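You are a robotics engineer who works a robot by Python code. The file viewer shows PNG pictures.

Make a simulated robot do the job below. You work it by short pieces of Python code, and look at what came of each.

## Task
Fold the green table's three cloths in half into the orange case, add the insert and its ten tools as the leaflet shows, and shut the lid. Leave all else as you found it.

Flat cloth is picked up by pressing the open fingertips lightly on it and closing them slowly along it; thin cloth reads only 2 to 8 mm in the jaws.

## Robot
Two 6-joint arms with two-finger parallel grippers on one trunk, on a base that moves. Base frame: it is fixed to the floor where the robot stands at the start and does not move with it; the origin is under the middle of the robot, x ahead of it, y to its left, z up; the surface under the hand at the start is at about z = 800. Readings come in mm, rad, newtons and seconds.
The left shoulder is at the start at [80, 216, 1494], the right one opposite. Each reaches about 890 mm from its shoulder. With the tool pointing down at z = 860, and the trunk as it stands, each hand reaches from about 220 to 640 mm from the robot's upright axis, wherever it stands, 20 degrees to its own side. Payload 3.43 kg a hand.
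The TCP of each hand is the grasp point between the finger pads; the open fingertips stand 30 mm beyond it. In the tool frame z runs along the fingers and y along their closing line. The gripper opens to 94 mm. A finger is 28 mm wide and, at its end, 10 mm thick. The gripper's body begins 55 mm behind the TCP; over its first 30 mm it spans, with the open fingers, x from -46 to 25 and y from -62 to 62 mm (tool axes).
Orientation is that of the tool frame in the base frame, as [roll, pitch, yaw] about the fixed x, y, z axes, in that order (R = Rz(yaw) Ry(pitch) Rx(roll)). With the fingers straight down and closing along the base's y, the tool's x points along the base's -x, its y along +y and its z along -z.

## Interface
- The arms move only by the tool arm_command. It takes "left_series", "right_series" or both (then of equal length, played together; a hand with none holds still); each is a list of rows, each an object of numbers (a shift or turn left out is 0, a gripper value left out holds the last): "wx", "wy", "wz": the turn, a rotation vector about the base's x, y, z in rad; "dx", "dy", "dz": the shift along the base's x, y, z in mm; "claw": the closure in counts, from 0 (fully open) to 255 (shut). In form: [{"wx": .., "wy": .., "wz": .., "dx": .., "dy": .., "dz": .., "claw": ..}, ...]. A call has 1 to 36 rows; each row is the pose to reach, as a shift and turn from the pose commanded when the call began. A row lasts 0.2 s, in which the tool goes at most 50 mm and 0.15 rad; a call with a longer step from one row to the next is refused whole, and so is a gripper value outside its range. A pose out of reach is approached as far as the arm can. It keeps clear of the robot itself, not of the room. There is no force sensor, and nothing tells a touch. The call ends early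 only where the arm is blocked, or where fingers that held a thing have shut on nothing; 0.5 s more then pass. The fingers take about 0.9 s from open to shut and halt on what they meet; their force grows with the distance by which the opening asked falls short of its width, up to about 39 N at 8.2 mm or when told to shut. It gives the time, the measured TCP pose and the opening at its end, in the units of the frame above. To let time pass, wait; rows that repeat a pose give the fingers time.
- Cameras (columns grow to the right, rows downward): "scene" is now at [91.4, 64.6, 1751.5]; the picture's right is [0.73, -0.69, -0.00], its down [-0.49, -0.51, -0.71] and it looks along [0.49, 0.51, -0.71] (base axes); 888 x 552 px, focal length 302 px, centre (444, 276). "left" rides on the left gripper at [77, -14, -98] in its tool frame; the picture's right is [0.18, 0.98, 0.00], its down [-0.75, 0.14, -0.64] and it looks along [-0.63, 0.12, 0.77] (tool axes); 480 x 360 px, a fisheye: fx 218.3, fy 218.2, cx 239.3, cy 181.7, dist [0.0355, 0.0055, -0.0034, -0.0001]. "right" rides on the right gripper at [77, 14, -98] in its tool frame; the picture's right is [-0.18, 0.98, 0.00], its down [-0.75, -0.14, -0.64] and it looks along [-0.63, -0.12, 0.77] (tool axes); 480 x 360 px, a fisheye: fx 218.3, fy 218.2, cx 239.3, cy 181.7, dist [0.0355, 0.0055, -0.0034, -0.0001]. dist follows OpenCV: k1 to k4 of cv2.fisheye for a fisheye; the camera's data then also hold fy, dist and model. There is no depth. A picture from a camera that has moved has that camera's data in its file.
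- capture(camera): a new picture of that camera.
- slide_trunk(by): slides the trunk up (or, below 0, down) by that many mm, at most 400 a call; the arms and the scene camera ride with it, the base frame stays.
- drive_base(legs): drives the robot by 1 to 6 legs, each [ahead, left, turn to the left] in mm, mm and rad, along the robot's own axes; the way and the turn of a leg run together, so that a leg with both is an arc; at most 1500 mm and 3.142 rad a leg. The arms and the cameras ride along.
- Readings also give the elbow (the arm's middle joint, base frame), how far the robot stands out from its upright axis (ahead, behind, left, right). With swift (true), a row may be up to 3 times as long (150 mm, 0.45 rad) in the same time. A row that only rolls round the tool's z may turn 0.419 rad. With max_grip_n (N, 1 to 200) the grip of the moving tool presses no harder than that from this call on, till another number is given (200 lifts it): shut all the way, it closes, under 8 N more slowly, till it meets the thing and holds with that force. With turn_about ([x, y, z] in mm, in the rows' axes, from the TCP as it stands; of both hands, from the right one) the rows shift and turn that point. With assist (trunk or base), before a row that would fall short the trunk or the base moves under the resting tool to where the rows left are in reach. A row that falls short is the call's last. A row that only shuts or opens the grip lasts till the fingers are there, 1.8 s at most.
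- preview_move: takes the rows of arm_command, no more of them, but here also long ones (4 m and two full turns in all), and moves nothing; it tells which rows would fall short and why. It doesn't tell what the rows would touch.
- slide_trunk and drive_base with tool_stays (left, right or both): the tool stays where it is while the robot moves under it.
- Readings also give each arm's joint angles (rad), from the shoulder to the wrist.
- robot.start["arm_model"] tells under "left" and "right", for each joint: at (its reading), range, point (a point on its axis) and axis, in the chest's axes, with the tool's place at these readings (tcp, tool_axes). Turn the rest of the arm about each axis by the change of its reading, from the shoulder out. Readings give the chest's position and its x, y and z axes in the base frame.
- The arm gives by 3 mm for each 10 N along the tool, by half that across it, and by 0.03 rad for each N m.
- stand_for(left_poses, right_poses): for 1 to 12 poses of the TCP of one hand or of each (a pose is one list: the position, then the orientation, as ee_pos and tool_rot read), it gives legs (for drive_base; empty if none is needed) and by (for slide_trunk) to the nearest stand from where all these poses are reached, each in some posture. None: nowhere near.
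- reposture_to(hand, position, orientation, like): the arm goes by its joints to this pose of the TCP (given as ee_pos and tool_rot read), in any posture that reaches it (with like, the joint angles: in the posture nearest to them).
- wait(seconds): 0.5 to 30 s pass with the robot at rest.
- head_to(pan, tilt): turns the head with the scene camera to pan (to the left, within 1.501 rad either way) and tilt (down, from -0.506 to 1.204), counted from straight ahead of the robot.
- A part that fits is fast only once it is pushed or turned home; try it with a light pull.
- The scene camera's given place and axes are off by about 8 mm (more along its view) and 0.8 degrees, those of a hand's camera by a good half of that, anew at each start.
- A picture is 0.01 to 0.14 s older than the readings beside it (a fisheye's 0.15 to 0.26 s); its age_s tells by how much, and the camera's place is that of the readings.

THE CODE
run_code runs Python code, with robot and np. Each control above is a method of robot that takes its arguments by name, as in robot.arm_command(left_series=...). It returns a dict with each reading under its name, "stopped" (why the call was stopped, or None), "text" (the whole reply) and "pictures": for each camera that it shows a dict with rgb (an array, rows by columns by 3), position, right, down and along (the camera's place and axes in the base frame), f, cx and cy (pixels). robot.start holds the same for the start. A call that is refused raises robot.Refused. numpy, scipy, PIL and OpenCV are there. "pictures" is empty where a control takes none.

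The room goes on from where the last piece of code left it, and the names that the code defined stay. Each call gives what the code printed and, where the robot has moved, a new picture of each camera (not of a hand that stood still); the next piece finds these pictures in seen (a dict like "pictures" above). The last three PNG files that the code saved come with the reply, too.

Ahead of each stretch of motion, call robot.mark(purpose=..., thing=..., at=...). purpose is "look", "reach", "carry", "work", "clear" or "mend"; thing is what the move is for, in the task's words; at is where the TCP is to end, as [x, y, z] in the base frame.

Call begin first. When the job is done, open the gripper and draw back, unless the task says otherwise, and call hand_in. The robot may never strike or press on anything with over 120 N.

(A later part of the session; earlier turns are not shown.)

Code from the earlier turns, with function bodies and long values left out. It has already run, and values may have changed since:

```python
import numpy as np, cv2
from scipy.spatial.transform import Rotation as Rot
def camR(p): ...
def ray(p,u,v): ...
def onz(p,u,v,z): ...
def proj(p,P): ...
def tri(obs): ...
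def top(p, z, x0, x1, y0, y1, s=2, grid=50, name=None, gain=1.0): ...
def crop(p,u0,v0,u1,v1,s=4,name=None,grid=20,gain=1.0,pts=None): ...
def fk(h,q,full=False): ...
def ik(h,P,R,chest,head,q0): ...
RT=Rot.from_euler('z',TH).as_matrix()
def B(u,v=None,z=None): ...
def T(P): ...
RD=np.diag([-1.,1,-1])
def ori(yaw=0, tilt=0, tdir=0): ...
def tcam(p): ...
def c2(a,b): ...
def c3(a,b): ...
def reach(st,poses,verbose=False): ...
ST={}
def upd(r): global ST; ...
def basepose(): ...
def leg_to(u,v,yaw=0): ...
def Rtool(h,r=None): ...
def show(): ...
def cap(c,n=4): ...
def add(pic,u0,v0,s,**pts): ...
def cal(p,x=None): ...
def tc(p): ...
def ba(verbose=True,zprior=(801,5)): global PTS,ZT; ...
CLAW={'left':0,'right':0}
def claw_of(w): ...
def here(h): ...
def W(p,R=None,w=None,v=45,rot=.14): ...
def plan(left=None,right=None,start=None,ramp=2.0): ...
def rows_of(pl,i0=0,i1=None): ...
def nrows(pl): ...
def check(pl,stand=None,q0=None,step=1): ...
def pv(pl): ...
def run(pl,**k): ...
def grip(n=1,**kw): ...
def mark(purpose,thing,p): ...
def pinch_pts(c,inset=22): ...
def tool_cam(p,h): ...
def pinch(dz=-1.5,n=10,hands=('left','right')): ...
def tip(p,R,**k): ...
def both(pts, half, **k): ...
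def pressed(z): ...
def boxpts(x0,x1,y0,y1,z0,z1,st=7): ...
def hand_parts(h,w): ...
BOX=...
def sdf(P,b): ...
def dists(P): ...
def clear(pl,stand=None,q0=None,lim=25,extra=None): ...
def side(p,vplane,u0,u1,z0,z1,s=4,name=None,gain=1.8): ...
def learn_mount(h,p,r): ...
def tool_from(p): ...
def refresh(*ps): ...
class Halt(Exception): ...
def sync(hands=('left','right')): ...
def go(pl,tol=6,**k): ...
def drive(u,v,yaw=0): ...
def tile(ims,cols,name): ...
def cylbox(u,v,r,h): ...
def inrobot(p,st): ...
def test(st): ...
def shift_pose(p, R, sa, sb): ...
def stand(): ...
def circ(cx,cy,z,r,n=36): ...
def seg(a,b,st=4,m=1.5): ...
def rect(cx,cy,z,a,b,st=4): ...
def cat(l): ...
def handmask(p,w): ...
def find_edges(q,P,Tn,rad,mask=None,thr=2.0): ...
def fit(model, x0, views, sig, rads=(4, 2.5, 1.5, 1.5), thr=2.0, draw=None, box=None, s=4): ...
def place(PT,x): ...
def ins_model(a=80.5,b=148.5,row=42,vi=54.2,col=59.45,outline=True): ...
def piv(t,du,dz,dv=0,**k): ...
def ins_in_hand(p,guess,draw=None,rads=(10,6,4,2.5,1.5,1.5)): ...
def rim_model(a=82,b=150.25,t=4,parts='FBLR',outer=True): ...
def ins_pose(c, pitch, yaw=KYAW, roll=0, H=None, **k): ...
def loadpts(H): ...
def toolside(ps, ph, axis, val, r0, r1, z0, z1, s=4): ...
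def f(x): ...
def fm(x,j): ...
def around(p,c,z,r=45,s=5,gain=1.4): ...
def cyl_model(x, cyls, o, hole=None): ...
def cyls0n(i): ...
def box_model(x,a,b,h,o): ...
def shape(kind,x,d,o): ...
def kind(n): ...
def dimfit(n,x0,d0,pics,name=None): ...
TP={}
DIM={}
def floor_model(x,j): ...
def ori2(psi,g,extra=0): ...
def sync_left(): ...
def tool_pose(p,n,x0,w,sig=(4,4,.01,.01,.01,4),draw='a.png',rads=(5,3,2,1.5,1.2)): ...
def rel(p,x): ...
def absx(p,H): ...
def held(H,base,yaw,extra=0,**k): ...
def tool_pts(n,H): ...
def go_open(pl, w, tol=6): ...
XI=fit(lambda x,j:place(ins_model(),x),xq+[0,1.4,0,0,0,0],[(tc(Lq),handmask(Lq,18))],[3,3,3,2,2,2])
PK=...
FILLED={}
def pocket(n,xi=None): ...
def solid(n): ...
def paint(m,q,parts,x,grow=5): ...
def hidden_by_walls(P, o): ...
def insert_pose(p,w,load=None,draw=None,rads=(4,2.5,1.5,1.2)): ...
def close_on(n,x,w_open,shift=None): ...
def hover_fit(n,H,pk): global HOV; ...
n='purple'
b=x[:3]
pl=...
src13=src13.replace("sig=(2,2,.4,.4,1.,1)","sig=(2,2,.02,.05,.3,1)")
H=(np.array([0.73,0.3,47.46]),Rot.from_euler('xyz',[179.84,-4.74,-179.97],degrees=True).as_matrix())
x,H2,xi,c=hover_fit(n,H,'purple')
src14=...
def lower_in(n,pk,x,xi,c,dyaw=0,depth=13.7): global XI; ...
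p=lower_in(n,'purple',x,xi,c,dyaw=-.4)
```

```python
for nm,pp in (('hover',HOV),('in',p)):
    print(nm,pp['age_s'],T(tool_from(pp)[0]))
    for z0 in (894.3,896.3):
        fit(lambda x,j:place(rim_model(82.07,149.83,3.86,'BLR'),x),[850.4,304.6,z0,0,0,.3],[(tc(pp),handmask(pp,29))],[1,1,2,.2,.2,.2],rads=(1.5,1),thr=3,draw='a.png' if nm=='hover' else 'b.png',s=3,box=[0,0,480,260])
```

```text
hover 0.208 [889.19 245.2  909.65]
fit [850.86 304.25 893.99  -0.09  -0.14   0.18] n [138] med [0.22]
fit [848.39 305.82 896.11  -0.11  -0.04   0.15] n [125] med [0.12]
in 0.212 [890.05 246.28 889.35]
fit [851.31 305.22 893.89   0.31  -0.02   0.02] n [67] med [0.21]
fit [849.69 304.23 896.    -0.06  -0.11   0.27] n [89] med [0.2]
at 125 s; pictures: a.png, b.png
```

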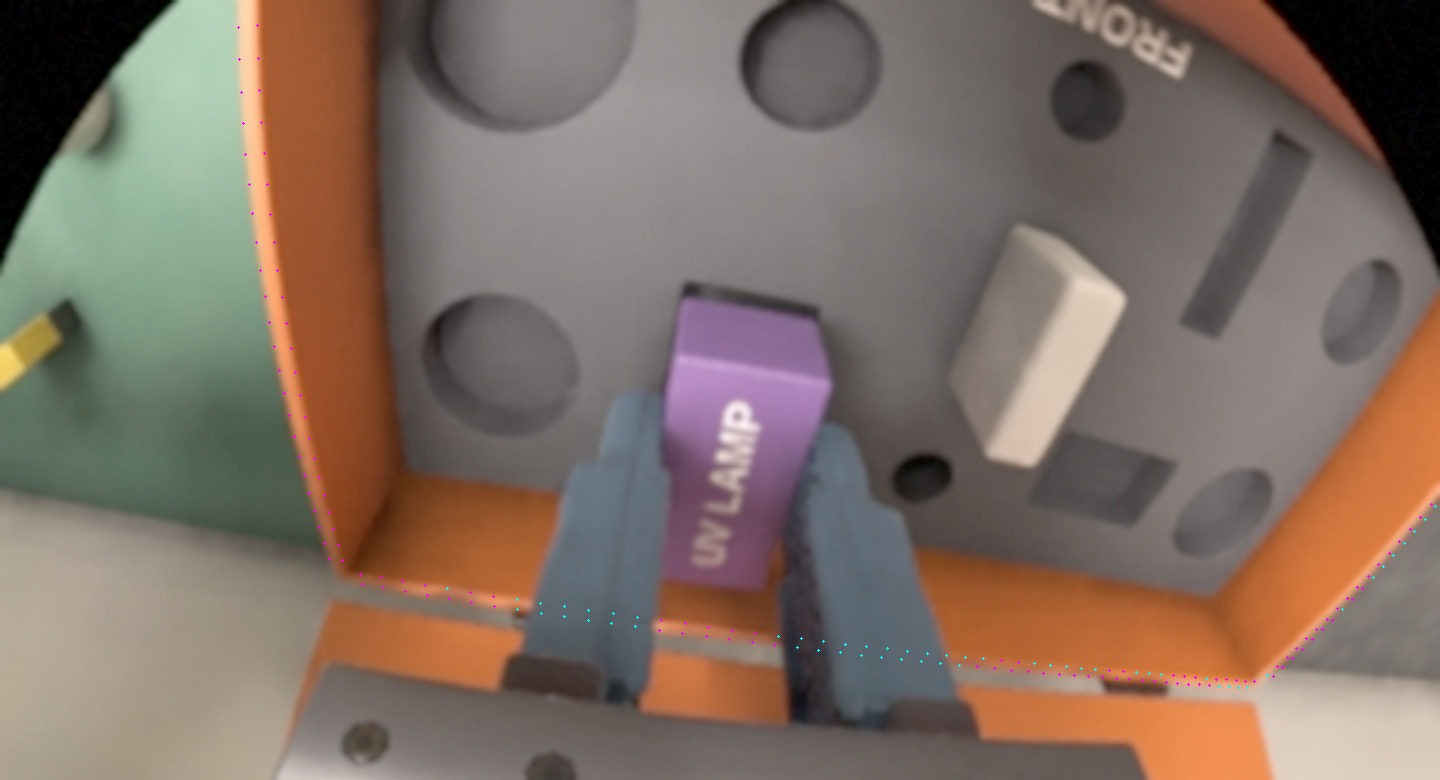

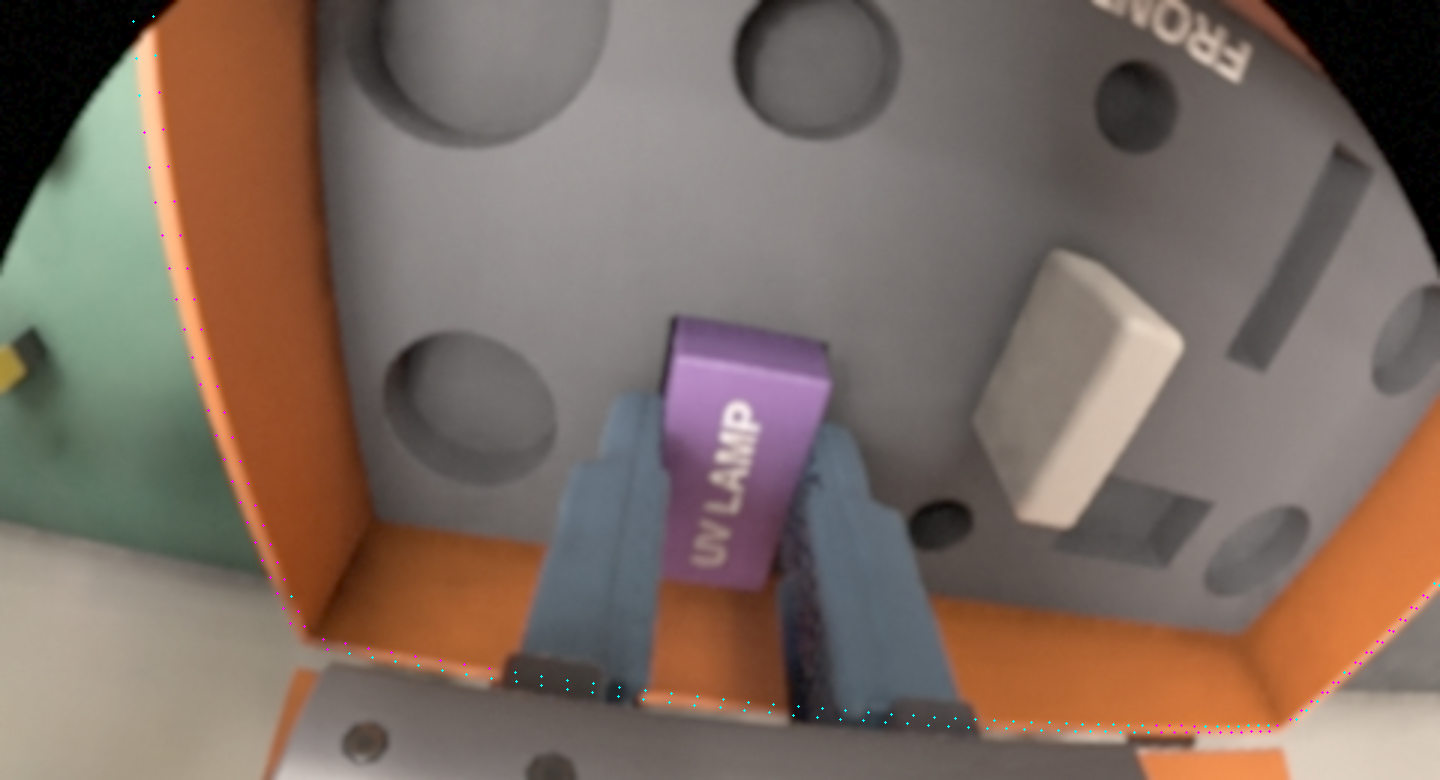

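```python
src14=src14.replace("XI=xi.copy(); d=c-x[:3];","XI=xi.copy(); XI[2]=855.4; d=c-x[:3]; d[2]=855.4-x[2];").replace("depth=13.7","depth=13.6").replace("XI=xi2\n","XI=xi2; XI[2]=855.4\n")
open('h14.py','w').write(src14); exec(src14)
BOX['insert']=((769,931),(156,454),(838,855.4)); BOX['handle']=((830,871),(295.5,315),(855,890))
NAME=dict(purple='UV lamp',green='wipes box',cup1='suction cup',cup2='suction cup',vial1='vial',vial2='vial',tape='tape roll',teal='teal bottle',jar='jar',yellow='squeegee')
def tips_now(): return here('left')+30*T(Rtool('left')[:,2])
def reach_plan(n,psi,g,w,h,w_rel,mid=None,up=(0,0),ex=8,dz0=0):
    t0=tips_now(); R0=Rtool('left'); u,v=TP[n][:2]
    Rg=ori2(psi,g); zt=T(Rg[:,2]); end=np.array([u,v,800.+h])
    ws=[tip(t0+[up[0],up[1],30],R0,w=w_rel,v=20),tip([t0[0]+up[0]-10,t0[1]+up[1]-4,912],R0,w=w_rel,v=35)]
    ws+=mid(w) if mid else []
    ws+=[tip(end+[-7,3,48],ori2(psi,g,ex),w=w,v=42),tip(end+[0,0,22],ori2(psi,g,ex/4),w=w,v=22),tip(end,Rg,w=w,v=11)]
    old=CLAW['left']; CLAW['left']=claw_of(w_rel)
    pl=plan(left=ws,start={'left':(here('left')-[0,0,dz0],R0)},ramp=2.4); own=BOX.pop(n,None); clear(pl,lim=14); CLAW['left']=old
    if own: BOX[n]=own
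    return pl
def do_reach(n,pl,w_rel,prev):
    mark('clear',NAME[prev],here('left')+[0,0,50]); grip(1,left=w_rel)
    mark('reach',NAME[n],pl['left']['p'][-1]); go(pl)
    p=sync_left(); x=tool_pose(p,n,[*TP[n][:2],800,0,0,TP[n][2]],ST['left_width']); H=rel(p,x); print('seen from the hand',H[0],np.degrees(Rot.from_matrix(H[1]).as_euler('xyz')))
    return x,H
n='green'; ps=TP[n][2]-90
pl=reach_plan(n,ps,6,62,19,37,mid=lambda w:[tip([750,150,925],ori2(-4,5,8),w=50),tip([725,-130,905],ori2(-12,6,10),w=w)],dz0=1.5)
x,H=do_reach(n,pl,37,'purple')
```

```text
left rows 24 ik err 0.0 at 1 qmin [-0.49 -0.23  0.69 -0.19 -1.75 -0.35] qmax [ 0.85  0.62  2.12  0.06 -1.23  0.73]
   near: {('finger', 'insert'): (5.4, 0), ('finger', 'in_purple'): (3.0, 0), ('body', 'lid'): (13.4, 0)}
t 131.4 stopped None stand [ 239.02  -67.21 1445.  ] yaw -29.05 head [0.548, 0.852]
left [ 748.57 -356.68  847.2 ] x [-0.96  0.27 -0.1 ] z [ 0.1  -0.03 -0.99] w 62.6 q [-0.436, 0.611, 0.0, 0.696, -0.07, -1.227, 0.684]
right [ 447.17 -455.69  988.6 ] x [-0.94  0.13 -0.32] z [ 0.3  -0.17 -0.94] w 40.1 q [0.103, -0.337, 0.0, 2.311, 0.035, -1.627, -0.447]
fit [ 752.44 -359.8   800.      0.      0.     73.2 ] n [64] med [0.4]
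seen from the hand [ 1.27 -1.44 47.52] [-174.03   -0.24   90.79]
at 131 s; pictures: scene, left, a.png
```

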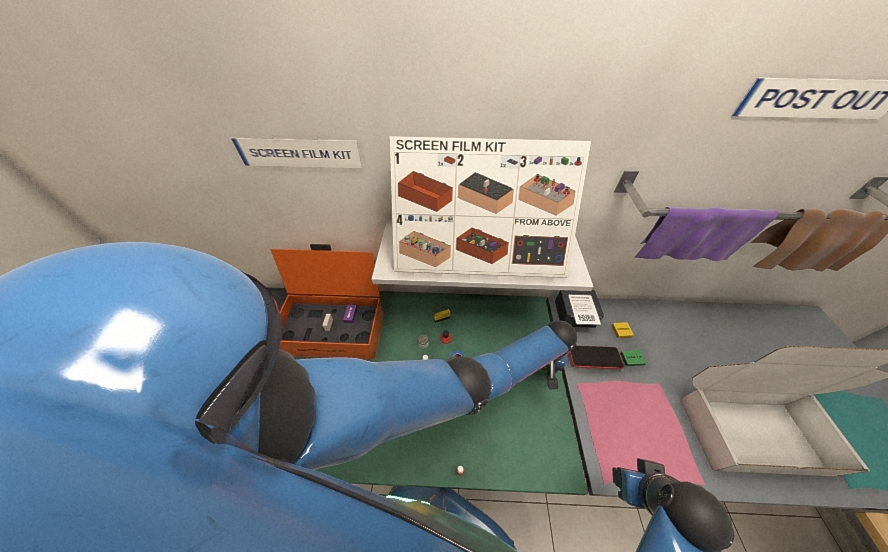

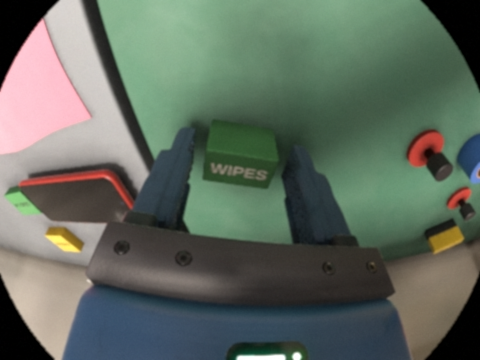

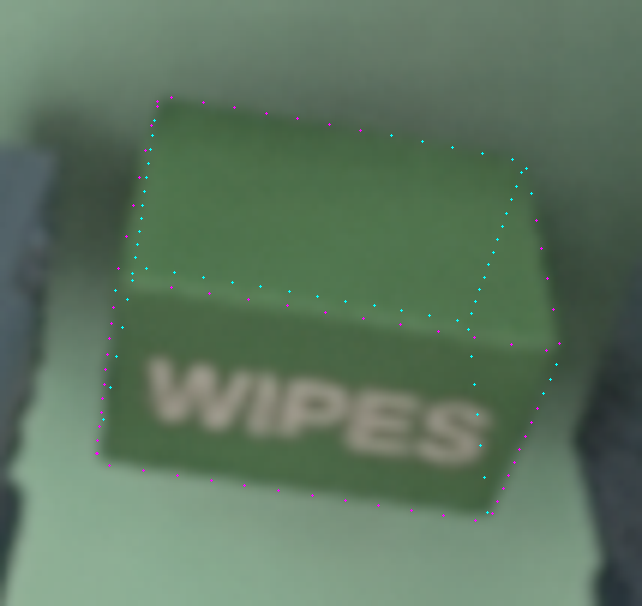

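```python
def carry_plan(n,pk,x,H,yaw,lift,mid,hov=7,side=(-3,0)):
    c=pocket(pk); b=x[:3]
    ws=[held(H,b+d,x[5]+dy,e,v=v) for d,dy,e,v in lift]+[held(H,p_,y_,e_) for p_,y_,e_ in mid]
    ws+=[held(H,[c[0]+side[0],c[1]+side[1],899],yaw,0,v=30),held(H,c+[0,0,hov+12],yaw,0,v=16),held(H,c+[0,0,hov],yaw,0,v=8)]
    pl=plan(left=ws,ramp=2.4); clear(pl,lim=12,extra={'left':tool_pts(n,H)}); return pl
def do_carry(n,pk,pl,H):
    mark('carry',NAME[n],pl['left']['p'][-1]-[0,0,21]); go(pl); return hover_fit(n,H,pk)
BOX.pop(n)
x,H=close_on(n,x,62)
pl=carry_plan(n,'green',x,H,90+XI[5],[([-1,1,14],0,1,14),([-10,16,50],1,7,30)],[([722,-100,888],80,9),([748,160,912],86,7),([835,315,914],90,2)],side=(-4,-4))
x,H,xi,c=do_carry(n,'green',pl,H)
```

```text
width 43.2 None
fit [ 753.87 -358.57  800.      0.      0.     73.48] n [29] med [0.27]
in hand [ 0.7   0.15 48.13] [-173.99   -0.14   90.49]
left rows 26 ik err 0.0 at 24 qmin [-0.47 -0.25  0.71 -0.18 -1.77 -0.54] qmax [ 1.06  0.61  2.14  0.08 -1.24  0.73]
   near: {('load', 'table'): (3.8, 0), ('load', 'insert'): (7.1, 25)}
t 138.9 stopped None stand [ 238.93  -67.18 1445.  ] yaw -29.05 head [0.548, 0.852]
left [886.53 365.52 910.6 ] x [-0.99 -0.01 -0.11] z [ 0.11  0.   -0.99] w 42.8 q [1.066, 0.531, 0.0, 1.042, 0.056, -1.482, -0.55]
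right [ 447.08 -455.66  988.6 ] x [-0.94  0.13 -0.32] z [ 0.3  -0.17 -0.94] w 40.1 q [0.103, -0.337, 0.0, 2.311, 0.035, -1.627, -0.447]
fit [891.58 364.75 862.65  -0.     0.14  90.07] n [34] med [0.42]
fit [850.63 304.6  855.45   0.04   0.1    0.53] n [225] med [0.18]
moved in hand [-0.09 -0.04  0.01] tool [891.58 364.75 862.65  -0.     0.14  90.07] pocket [892.13 364.48 855.42] offset [ 0.56 -0.26 -7.22]
at 139 s; pictures: scene, left, b.png, a.png
```

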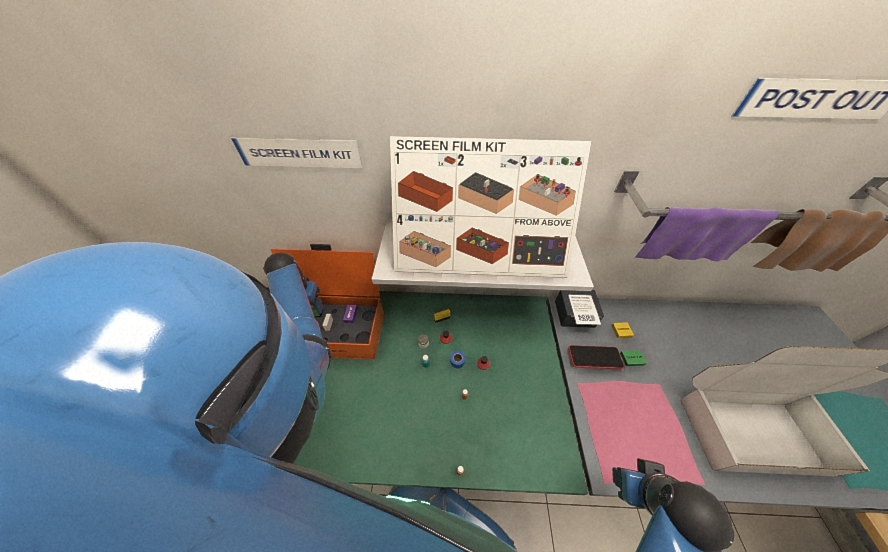

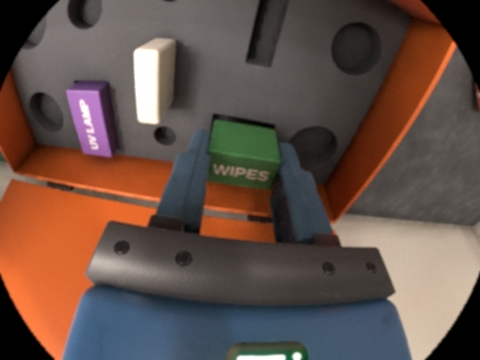

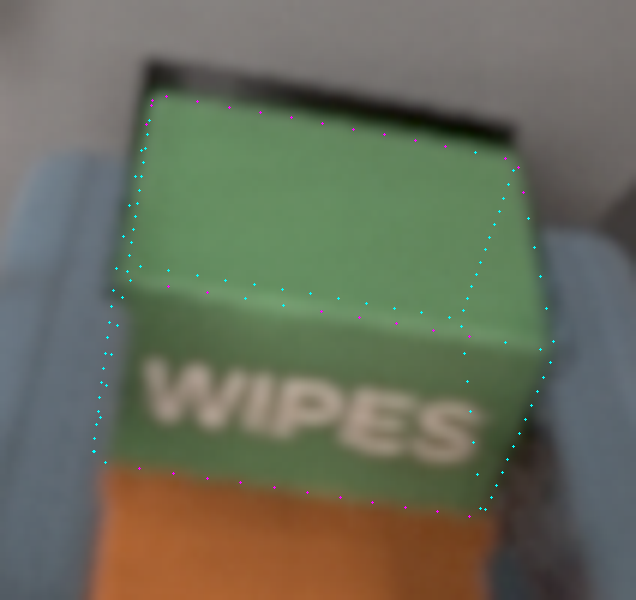

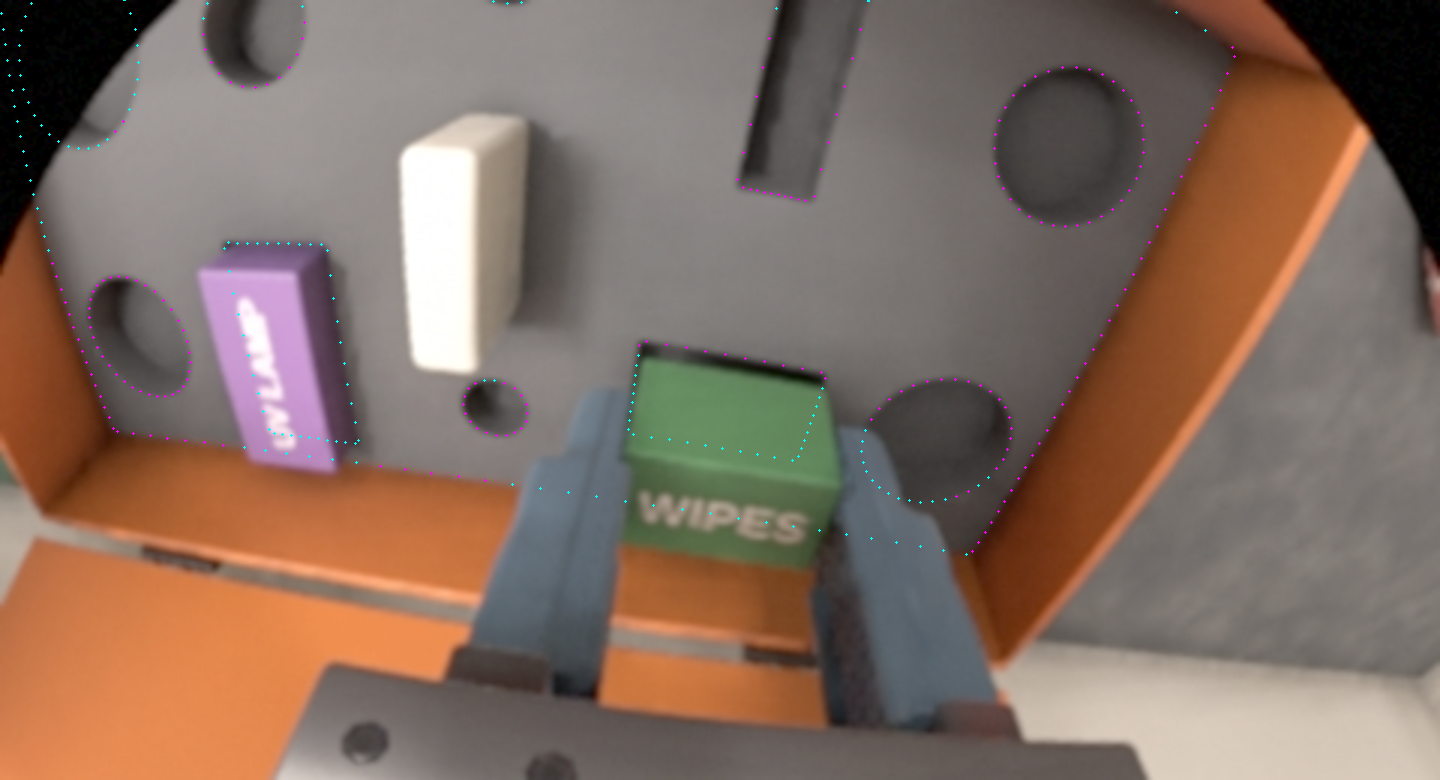

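```python
p=lower_in(n,'green',x-[.15,0,0,0,0,0],xi,c,dyaw=0.1)
```

```text
t 140.4 stopped None stand [ 238.7   -67.21 1445.  ] yaw -29.04 head [0.548, 0.852]
left [887.79 365.5  889.7 ] x [-0.99 -0.01 -0.11] z [ 0.11 -0.   -0.99] w 42.8 q [1.065, 0.546, 0.0, 0.948, 0.056, -1.405, -0.553]
right [ 446.99 -455.63  988.7 ] x [-0.94  0.13 -0.32] z [ 0.3  -0.17 -0.94] w 40.1 q [0.103, -0.337, 0.0, 2.311, 0.035, -1.627, -0.447]
fit [892.79 364.72 843.5   -0.03   1.71  90.18] n [19] med [0.24]
fit [851.11 304.95 854.76   0.06   0.03   0.53] n [201] med [0.21]
hand off aim [0.59 0.23 0.18] slip [-0.21  0.02 -1.51] tool in pocket at [  0.18  -0.11 -11.3 ]
at 140 s; pictures: scene, left, b.png, a.png
```

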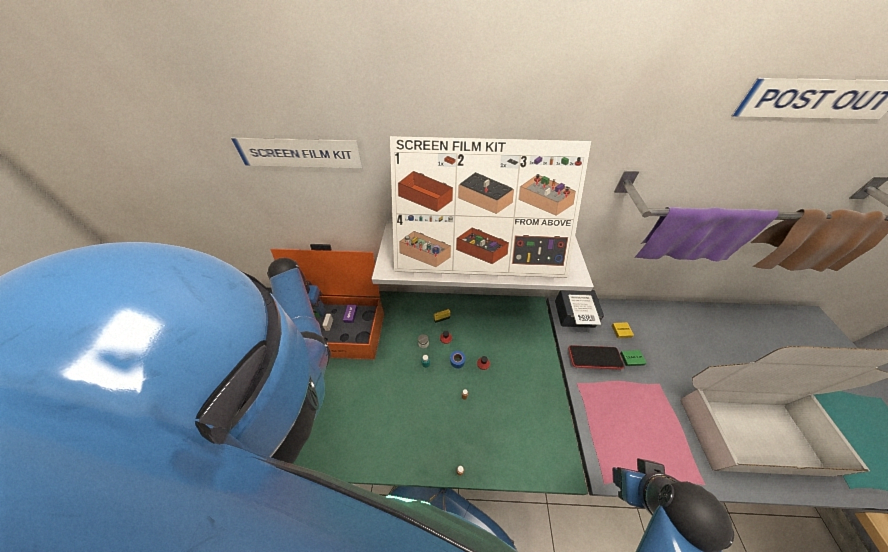

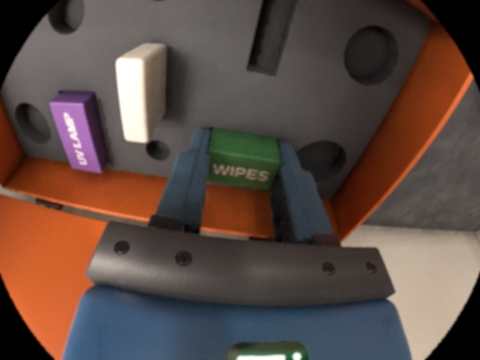

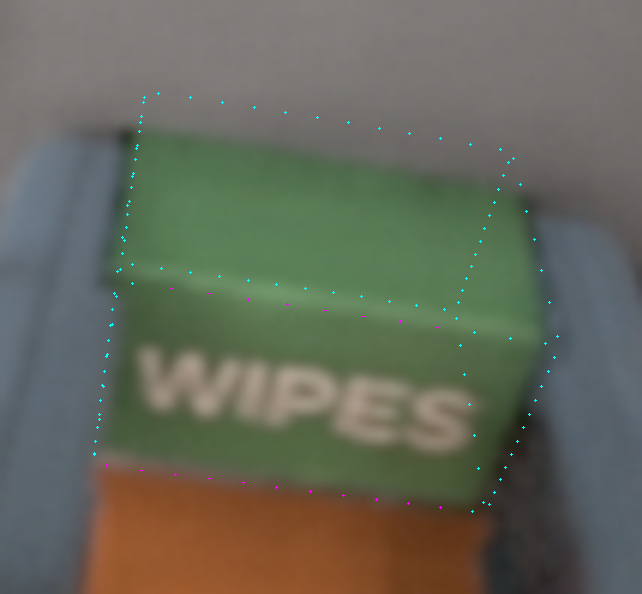

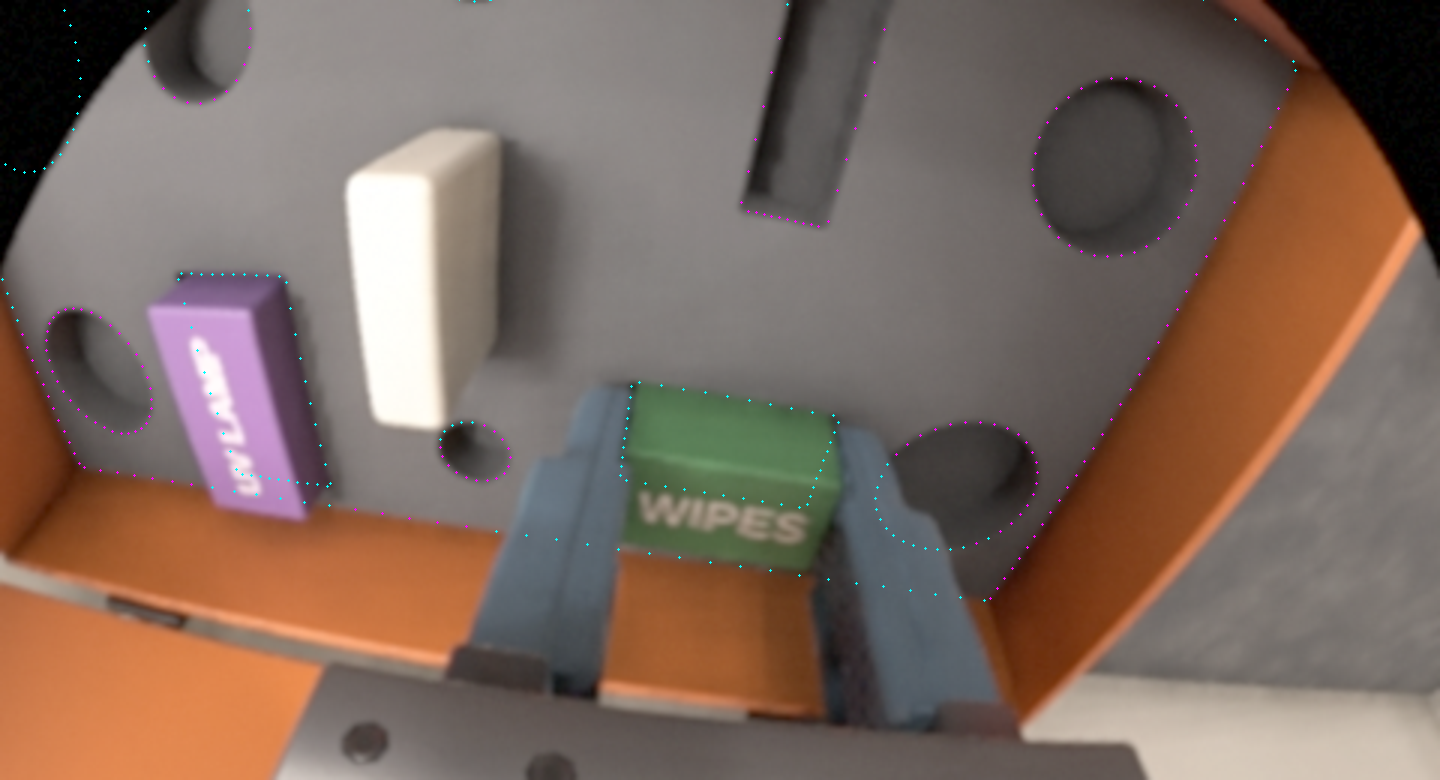

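```python
n='cup2'
pl=reach_plan(n,0,8,36,19.5,51,mid=lambda w:[tip([765,215,922],ori2(0,7,4),w=42),tip([728,-20,900],ori2(0,8,6),w=w)],ex=5)
x,H=do_reach(n,pl,51,'green')
```

```text
left rows 22 ik err 0.0 at 20 qmin [-0.23 -0.23  0.96 -0.15 -1.74 -0.55] qmax [ 1.07  0.54  2.09  0.08 -1.42  0.73]
   near: {('finger', 'insert'): (7.3, 0), ('finger', 'handle'): (8.9, 0), ('finger', 'in_green'): (3.2, 1)}
t 145.8 stopped None stand [ 239.05  -67.44 1445.  ] yaw -29.05 head [0.548, 0.852]
left [ 760.76 -191.84  848.6 ] x [-0.99 -0.01 -0.14] z [ 0.14 -0.   -0.99] w 35.0 q [-0.204, 0.185, 0.0, 1.363, -0.093, -1.44, 0.723]
right [ 447.14 -455.79  988.5 ] x [-0.94  0.13 -0.32] z [ 0.3  -0.17 -0.94] w 40.1 q [0.103, -0.337, 0.0, 2.311, 0.035, -1.627, -0.447]
fit [ 765.53 -193.41  800.     -0.     -0.     -0.  ] n [60] med [0.36]
seen from the hand [ 2.91 -0.56 48.85] [ 179.99   -8.12 -179.68]
at 146 s; pictures: scene, left, a.png
```

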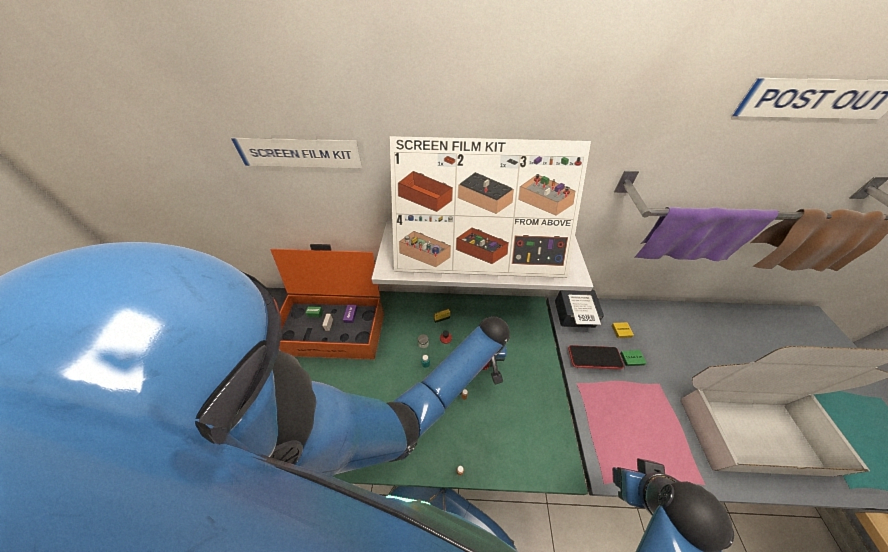

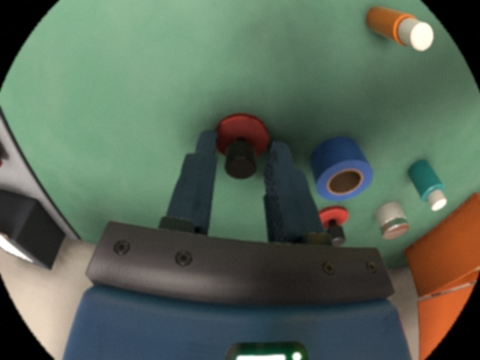

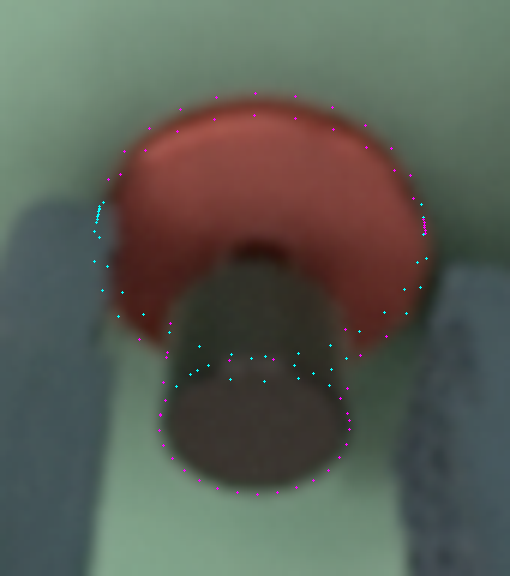

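```python
BOX.pop(n)
x,H=close_on(n,x,35)
pl=carry_plan(n,'cupL',x,H,0,[([-1,0,14],0,0,14),([-12,6,52],0,4,30)],[([725,-30,890],0,6),([748,185,912],0,4),([835,365,914],0,1)],side=(-4,-4))
x,H,xi,c=do_carry(n,'cupL',pl,H)
```

```text
width 19.0 None
fit [ 766.6 -191.5  800.    -0.    -0.    -0. ] n [28] med [0.26]
in hand [ 1.28  0.34 49.14] [-179.98   -8.16 -179.69]
left rows 24 ik err 0.0 at 0 qmin [-0.23 -0.25  0.84 -0.15 -1.77 -0.66] qmax [ 1.16  0.64  2.14  0.1  -1.38  0.73]
   near: {('load', 'caseL'): (9.9, 21), ('load', 'table'): (3.8, 0), ('load', 'insert'): (7.1, 23)}
t 152.5 stopped None stand [ 238.99  -66.99 1445.  ] yaw -29.05 head [0.548, 0.852]
left [885.76 424.71 911.1 ] x [-0.99 -0.   -0.14] z [ 0.14 -0.01 -0.99] w 19.0 q [1.164, 0.644, 0.0, 0.845, 0.091, -1.381, -0.667]
right [ 447.24 -455.51  988.7 ] x [-0.94  0.13 -0.32] z [ 0.3  -0.17 -0.94] w 40.1 q [0.103, -0.337, 0.0, 2.311, 0.035, -1.627, -0.447]
fit [891.57 423.94 862.27  -0.12   0.18  -0.1 ] n [31] med [0.24]
fit [850.67 304.67 853.81   0.09  -0.27   0.48] n [140] med [0.18]
moved in hand [ 0.21  0.07 -0.03] tool [891.57 423.94 862.27  -0.12   0.18  -0.1 ] pocket [891.71 423.96 854.19] offset [ 0.15  0.03 -8.08]
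at 153 s; pictures: scene, left, b.png, a.png
```

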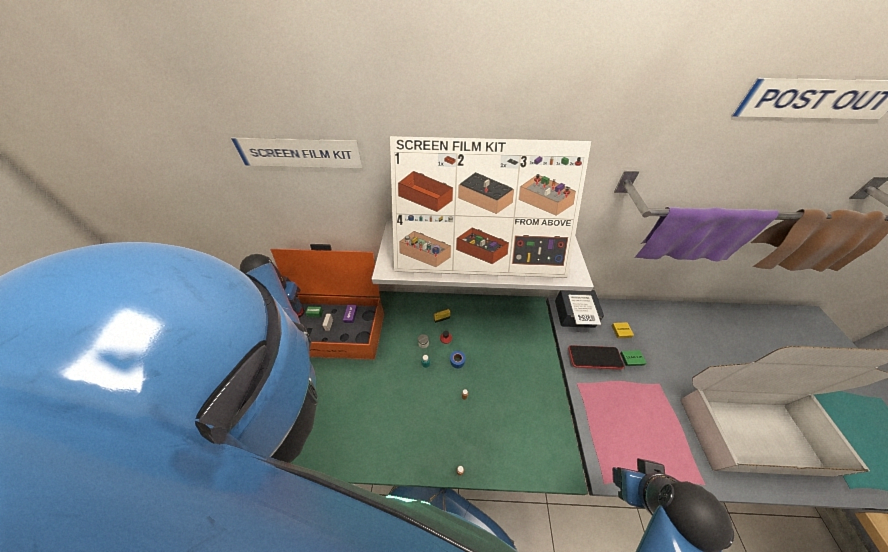

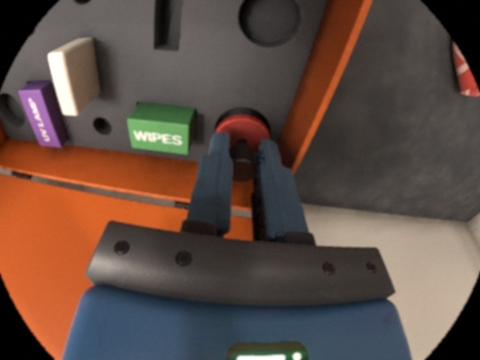

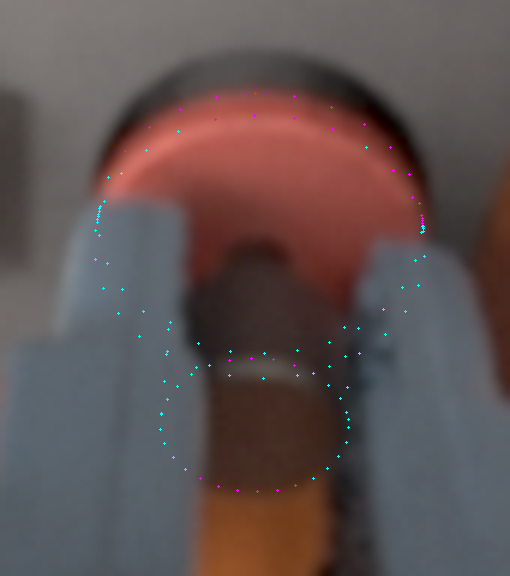

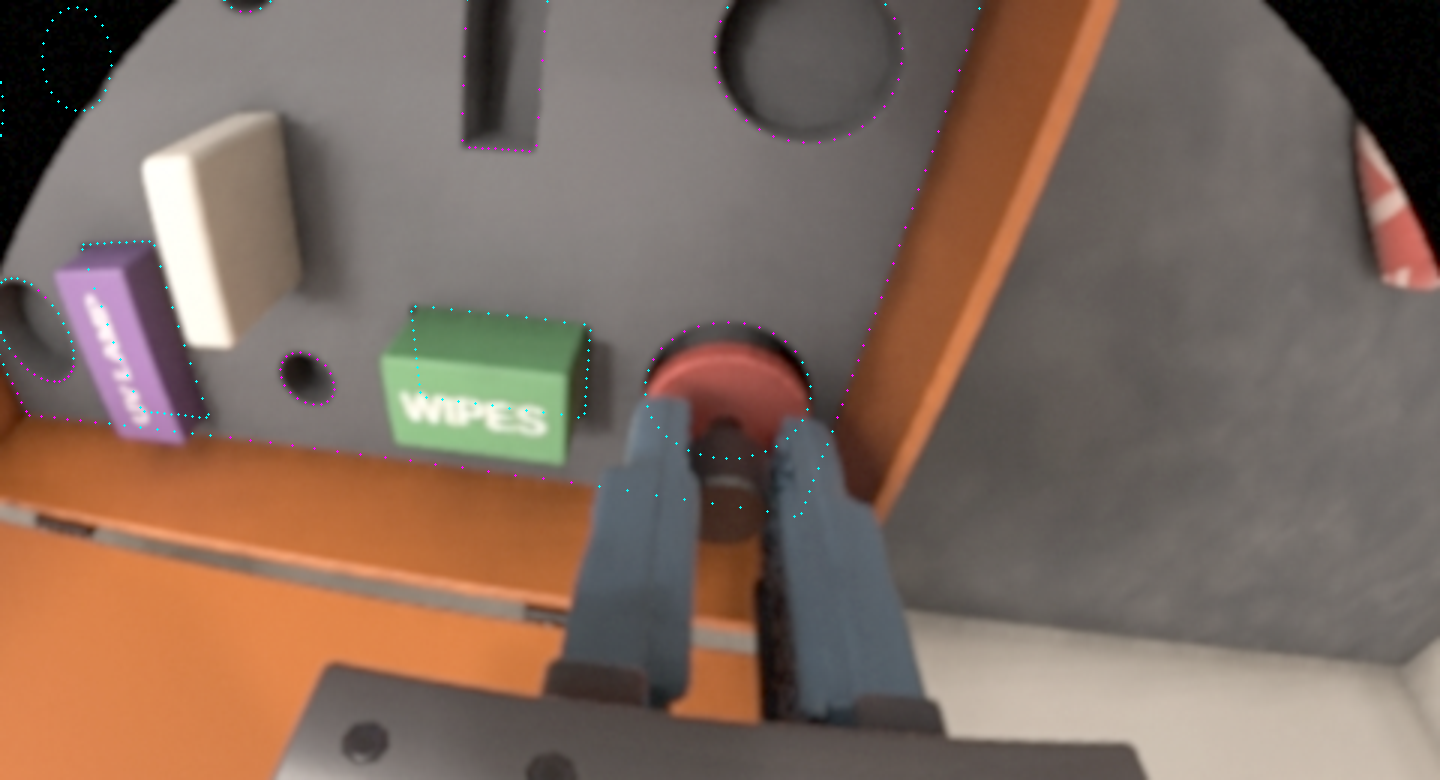

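```python
p=lower_in(n,'cupL',x,xi,c)
def reach_low(n,psi,g,w,h,w_rel,mid,ex=(22,12),back=(-32,-8),hz=(46,24),up=(0,0),dz0=0):
    t0=tips_now(); R0=Rtool('left'); u,v=TP[n][:2]; end=np.array([u,v,800.+h])
    ws=[tip(t0+[up[0],up[1],30],R0,w=w_rel,v=20),tip([t0[0]+up[0]-10,t0[1]+up[1]-4,912],R0,w=w_rel,v=35)]+mid(w)
    ws+=[tip(end+[back[0],3,hz[0]],ori2(psi,g,ex[0]),w=w,v=42),tip(end+[back[1],0,hz[1]],ori2(psi,g,ex[1]),w=w,v=22),tip(end,ori2(psi,g),w=w,v=11)]
    old=CLAW['left']; CLAW['left']=claw_of(w_rel)
    pl=plan(left=ws,start={'left':(here('left')-[0,0,dz0],R0)},ramp=2.4); clear(pl,lim=16); CLAW['left']=old
    return pl
for k_ in ('cup1','tape','teal','jar'): BOX[k_]=cylbox(TP[k_][0],TP[k_][1],*dict(cup1=(10,35),tape=(23,28),teal=(13,46),jar=(17,30))[k_])
n='cup1'
pl=reach_low(n,0,8,36,19.5,26,mid=lambda w:[tip([775,235,922],ori2(0,8,4),w=32),tip([765,55,895],ori2(0,8,12),w=w)],ex=(14,9),back=(-28,-6),hz=(40,20),up=(0,-1))
```

```text
t 153.9 stopped None stand [ 238.83  -67.15 1445.  ] yaw -29.05 head [0.548, 0.852]
left [886.27 424.95 891.1 ] x [-0.99 -0.01 -0.14] z [ 0.14 -0.01 -0.99] w 19.0 q [1.164, 0.672, 0.0, 0.728, 0.093, -1.293, -0.674]
right [ 446.99 -455.63  988.7 ] x [-0.94  0.13 -0.32] z [ 0.3  -0.17 -0.94] w 40.1 q [0.103, -0.337, 0.0, 2.311, 0.035, -1.627, -0.447]
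fit [898.33 424.99 839.17  -0.11  -4.21  -0.06] n [21] med [0.17]
fit [850.85 304.7  855.74  -0.14  -0.04   0.49] n [105] med [0.16]
hand off aim [0.5  0.35 0.6 ] slip [-5.6   0.65  4.04] tool in pocket at [  6.44   0.99 -16.32]
left rows 21 ik err 0.0 at 20 qmin [ 0.07 -0.22  0.75 -0.16 -1.72 -0.67] qmax [ 1.17  0.67  2.03  0.1  -1.31  0.44]
   near: {('finger', 'front'): (11.9, 10), ('finger', 'caseL'): (2.0, 0), ('finger', 'caseR'): (11.9, 10), ('finger', 'cup1'): (8.0, 18), ('finger', 'insert'): (8.1, 0), ('finger', 'in_green'): (11.1, 0), ('finger', 'in_cupL'): (3.0, 1)}
at 154 s; pictures: scene, left, b.png, a.png
```

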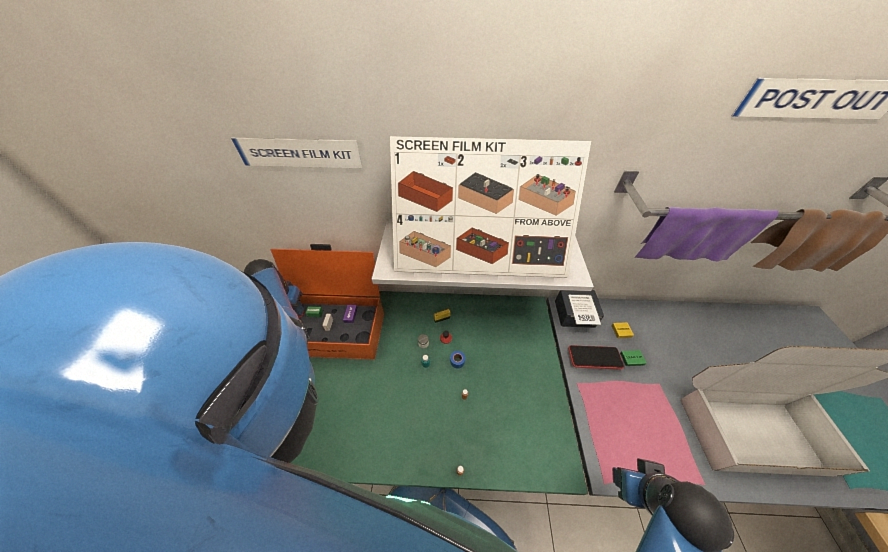

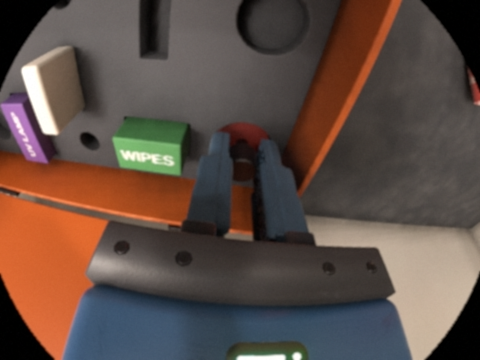

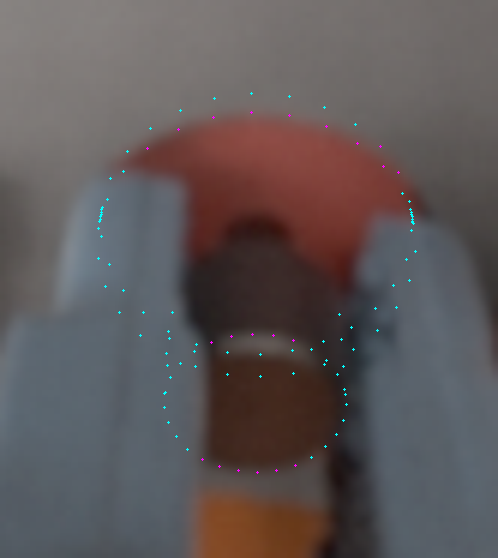

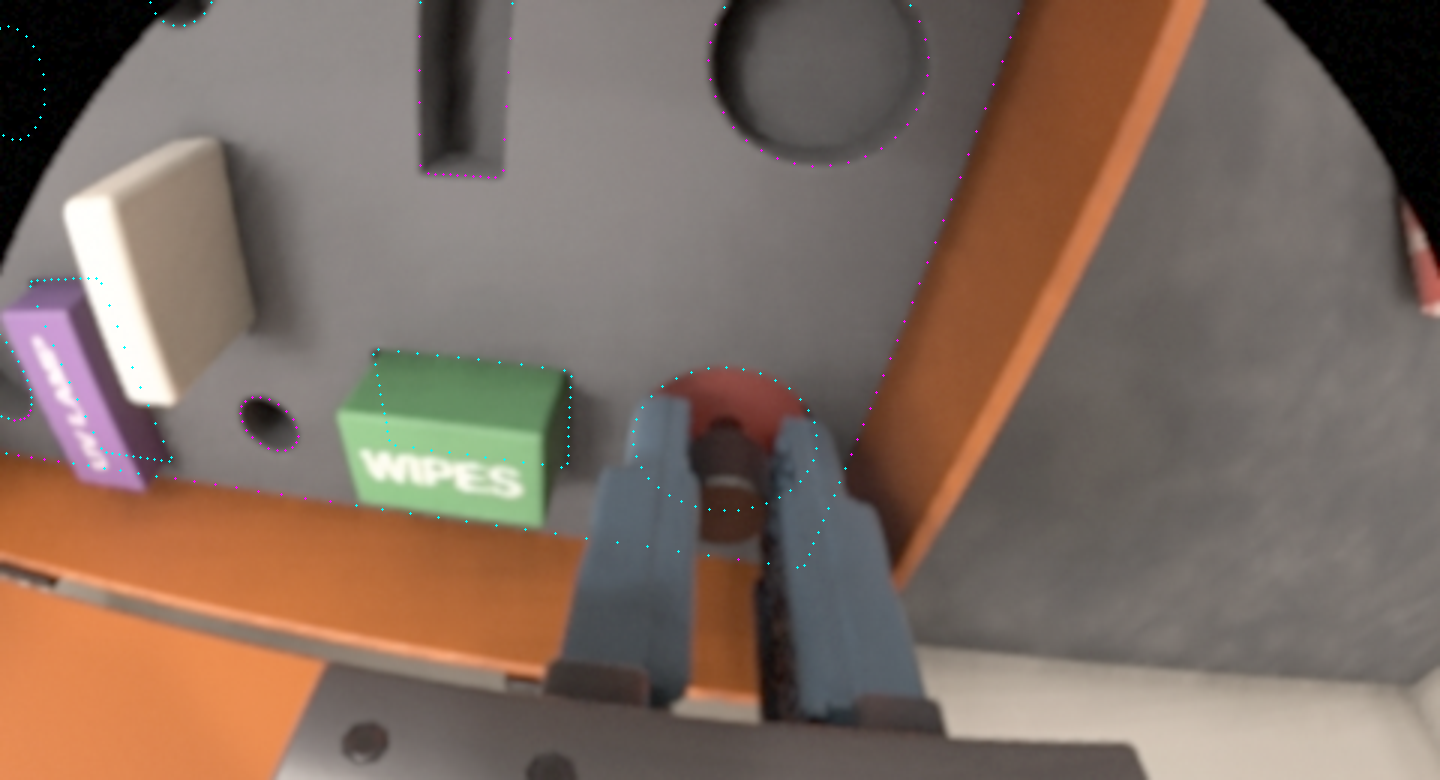

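```python
src14=src14.replace("x2=tool_pose(p,n,absx(p,H),ST['left_width'],sig=(1,1,1,.05,1,.5),draw='b.png',rads=(3,2,1.5,1.2))","x2=absx(p,H); tile([crop(HOV,195,85,295,205,s=6,grid=10,gain=1.5),crop(p,195,85,295,205,s=6,grid=10,gain=1.5)],2,'b.png')").replace("'slip',rel(p,x2)[0]-H[0],","")
open('h14.py','w').write(src14); exec(src14)
x,H=do_reach(n,pl,26,'cup2')
```

```text
t 159.3 stopped None stand [ 238.7   -67.21 1445.  ] yaw -29.05 head [0.548, 0.852]
left [844.64 -69.18 849.1 ] x [-0.99 -0.   -0.14] z [ 0.14 -0.   -0.99] w 36.0 q [0.148, 0.218, 0.0, 1.321, -0.047, -1.412, 0.365]
right [ 446.99 -455.63  988.6 ] x [-0.94  0.13 -0.32] z [ 0.3  -0.17 -0.94] w 40.1 q [0.103, -0.337, 0.0, 2.311, 0.035, -1.627, -0.447]
fit [850.26 -71.63 800.     0.     0.     0.  ] n [61] med [0.33]
seen from the hand [ 1.71 -1.68 49.39] [ 179.97   -7.8  -179.94]
at 159 s; pictures: scene, left, a.png
```

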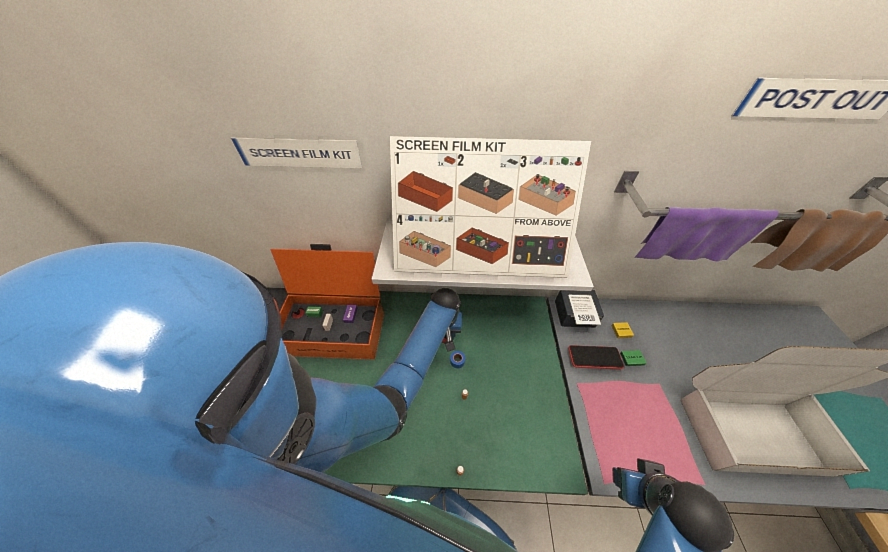

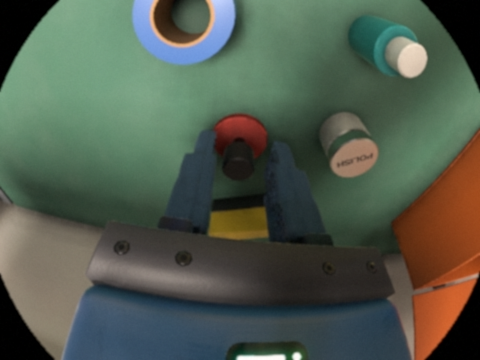

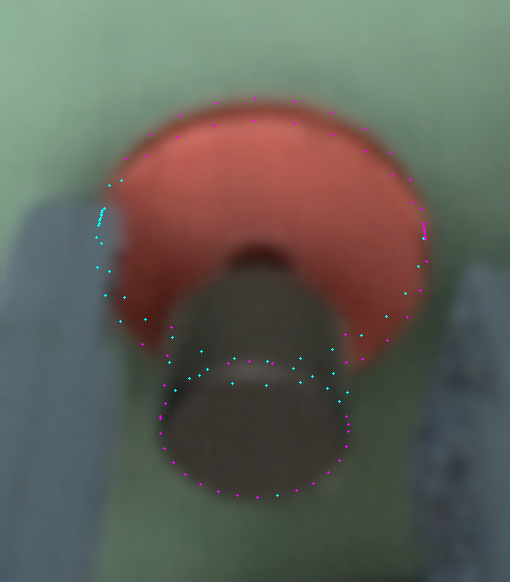

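```python
BOX.pop(n)
x,H=close_on(n,x+[0,0,0,0,0,0],36,shift=np.array([0,-2.,0]))
p=cap('left')
for k_ in ('teal','jar','tape'):
    xx=tool_pose(p,k_,[*TP[k_][:2],800,0,0,0],19,draw=None); TP[k_][:2]=xx[:2]
pl=carry_plan(n,'cupR',x,H,0,[([-2,0,11],0,2,12),([-22,3,36],0,13,25),([-50,25,66],0,17,35)],[([775,70,900],0,15),([795,172,913],0,8),([850,186,912],0,2)],side=(-4,0))
```

```text
width 19.4 None
fit [851.11 -71.79 800.     0.     0.     0.  ] n [31] med [0.21]
in hand [ 1.44  0.34 49.24] [ 179.95   -7.8  -179.95]
fit [757.65 -12.25 800.    -0.    -0.    -0.  ] n [78] med [0.53]
fit [828.42   1.27 800.    -0.     0.     0.  ] n [40] med [0.37]
fit [ 770.51 -111.8   800.     -0.      0.      0.  ] n [37] med [0.34]
left rows 18 ik err 0.0 at 1 qmin [ 0.07 -0.24  1.32 -0.18 -1.74 -0.26] qmax [ 0.78  0.29  2.09  0.07 -1.34  0.45]
   near: {('load', 'front'): (11.3, 9), ('load', 'caseR'): (11.3, 9), ('load', 'table'): (3.2, 0), ('load', 'insert'): (7.3, 17)}
at 161 s; pictures: scene, left, b.png
```

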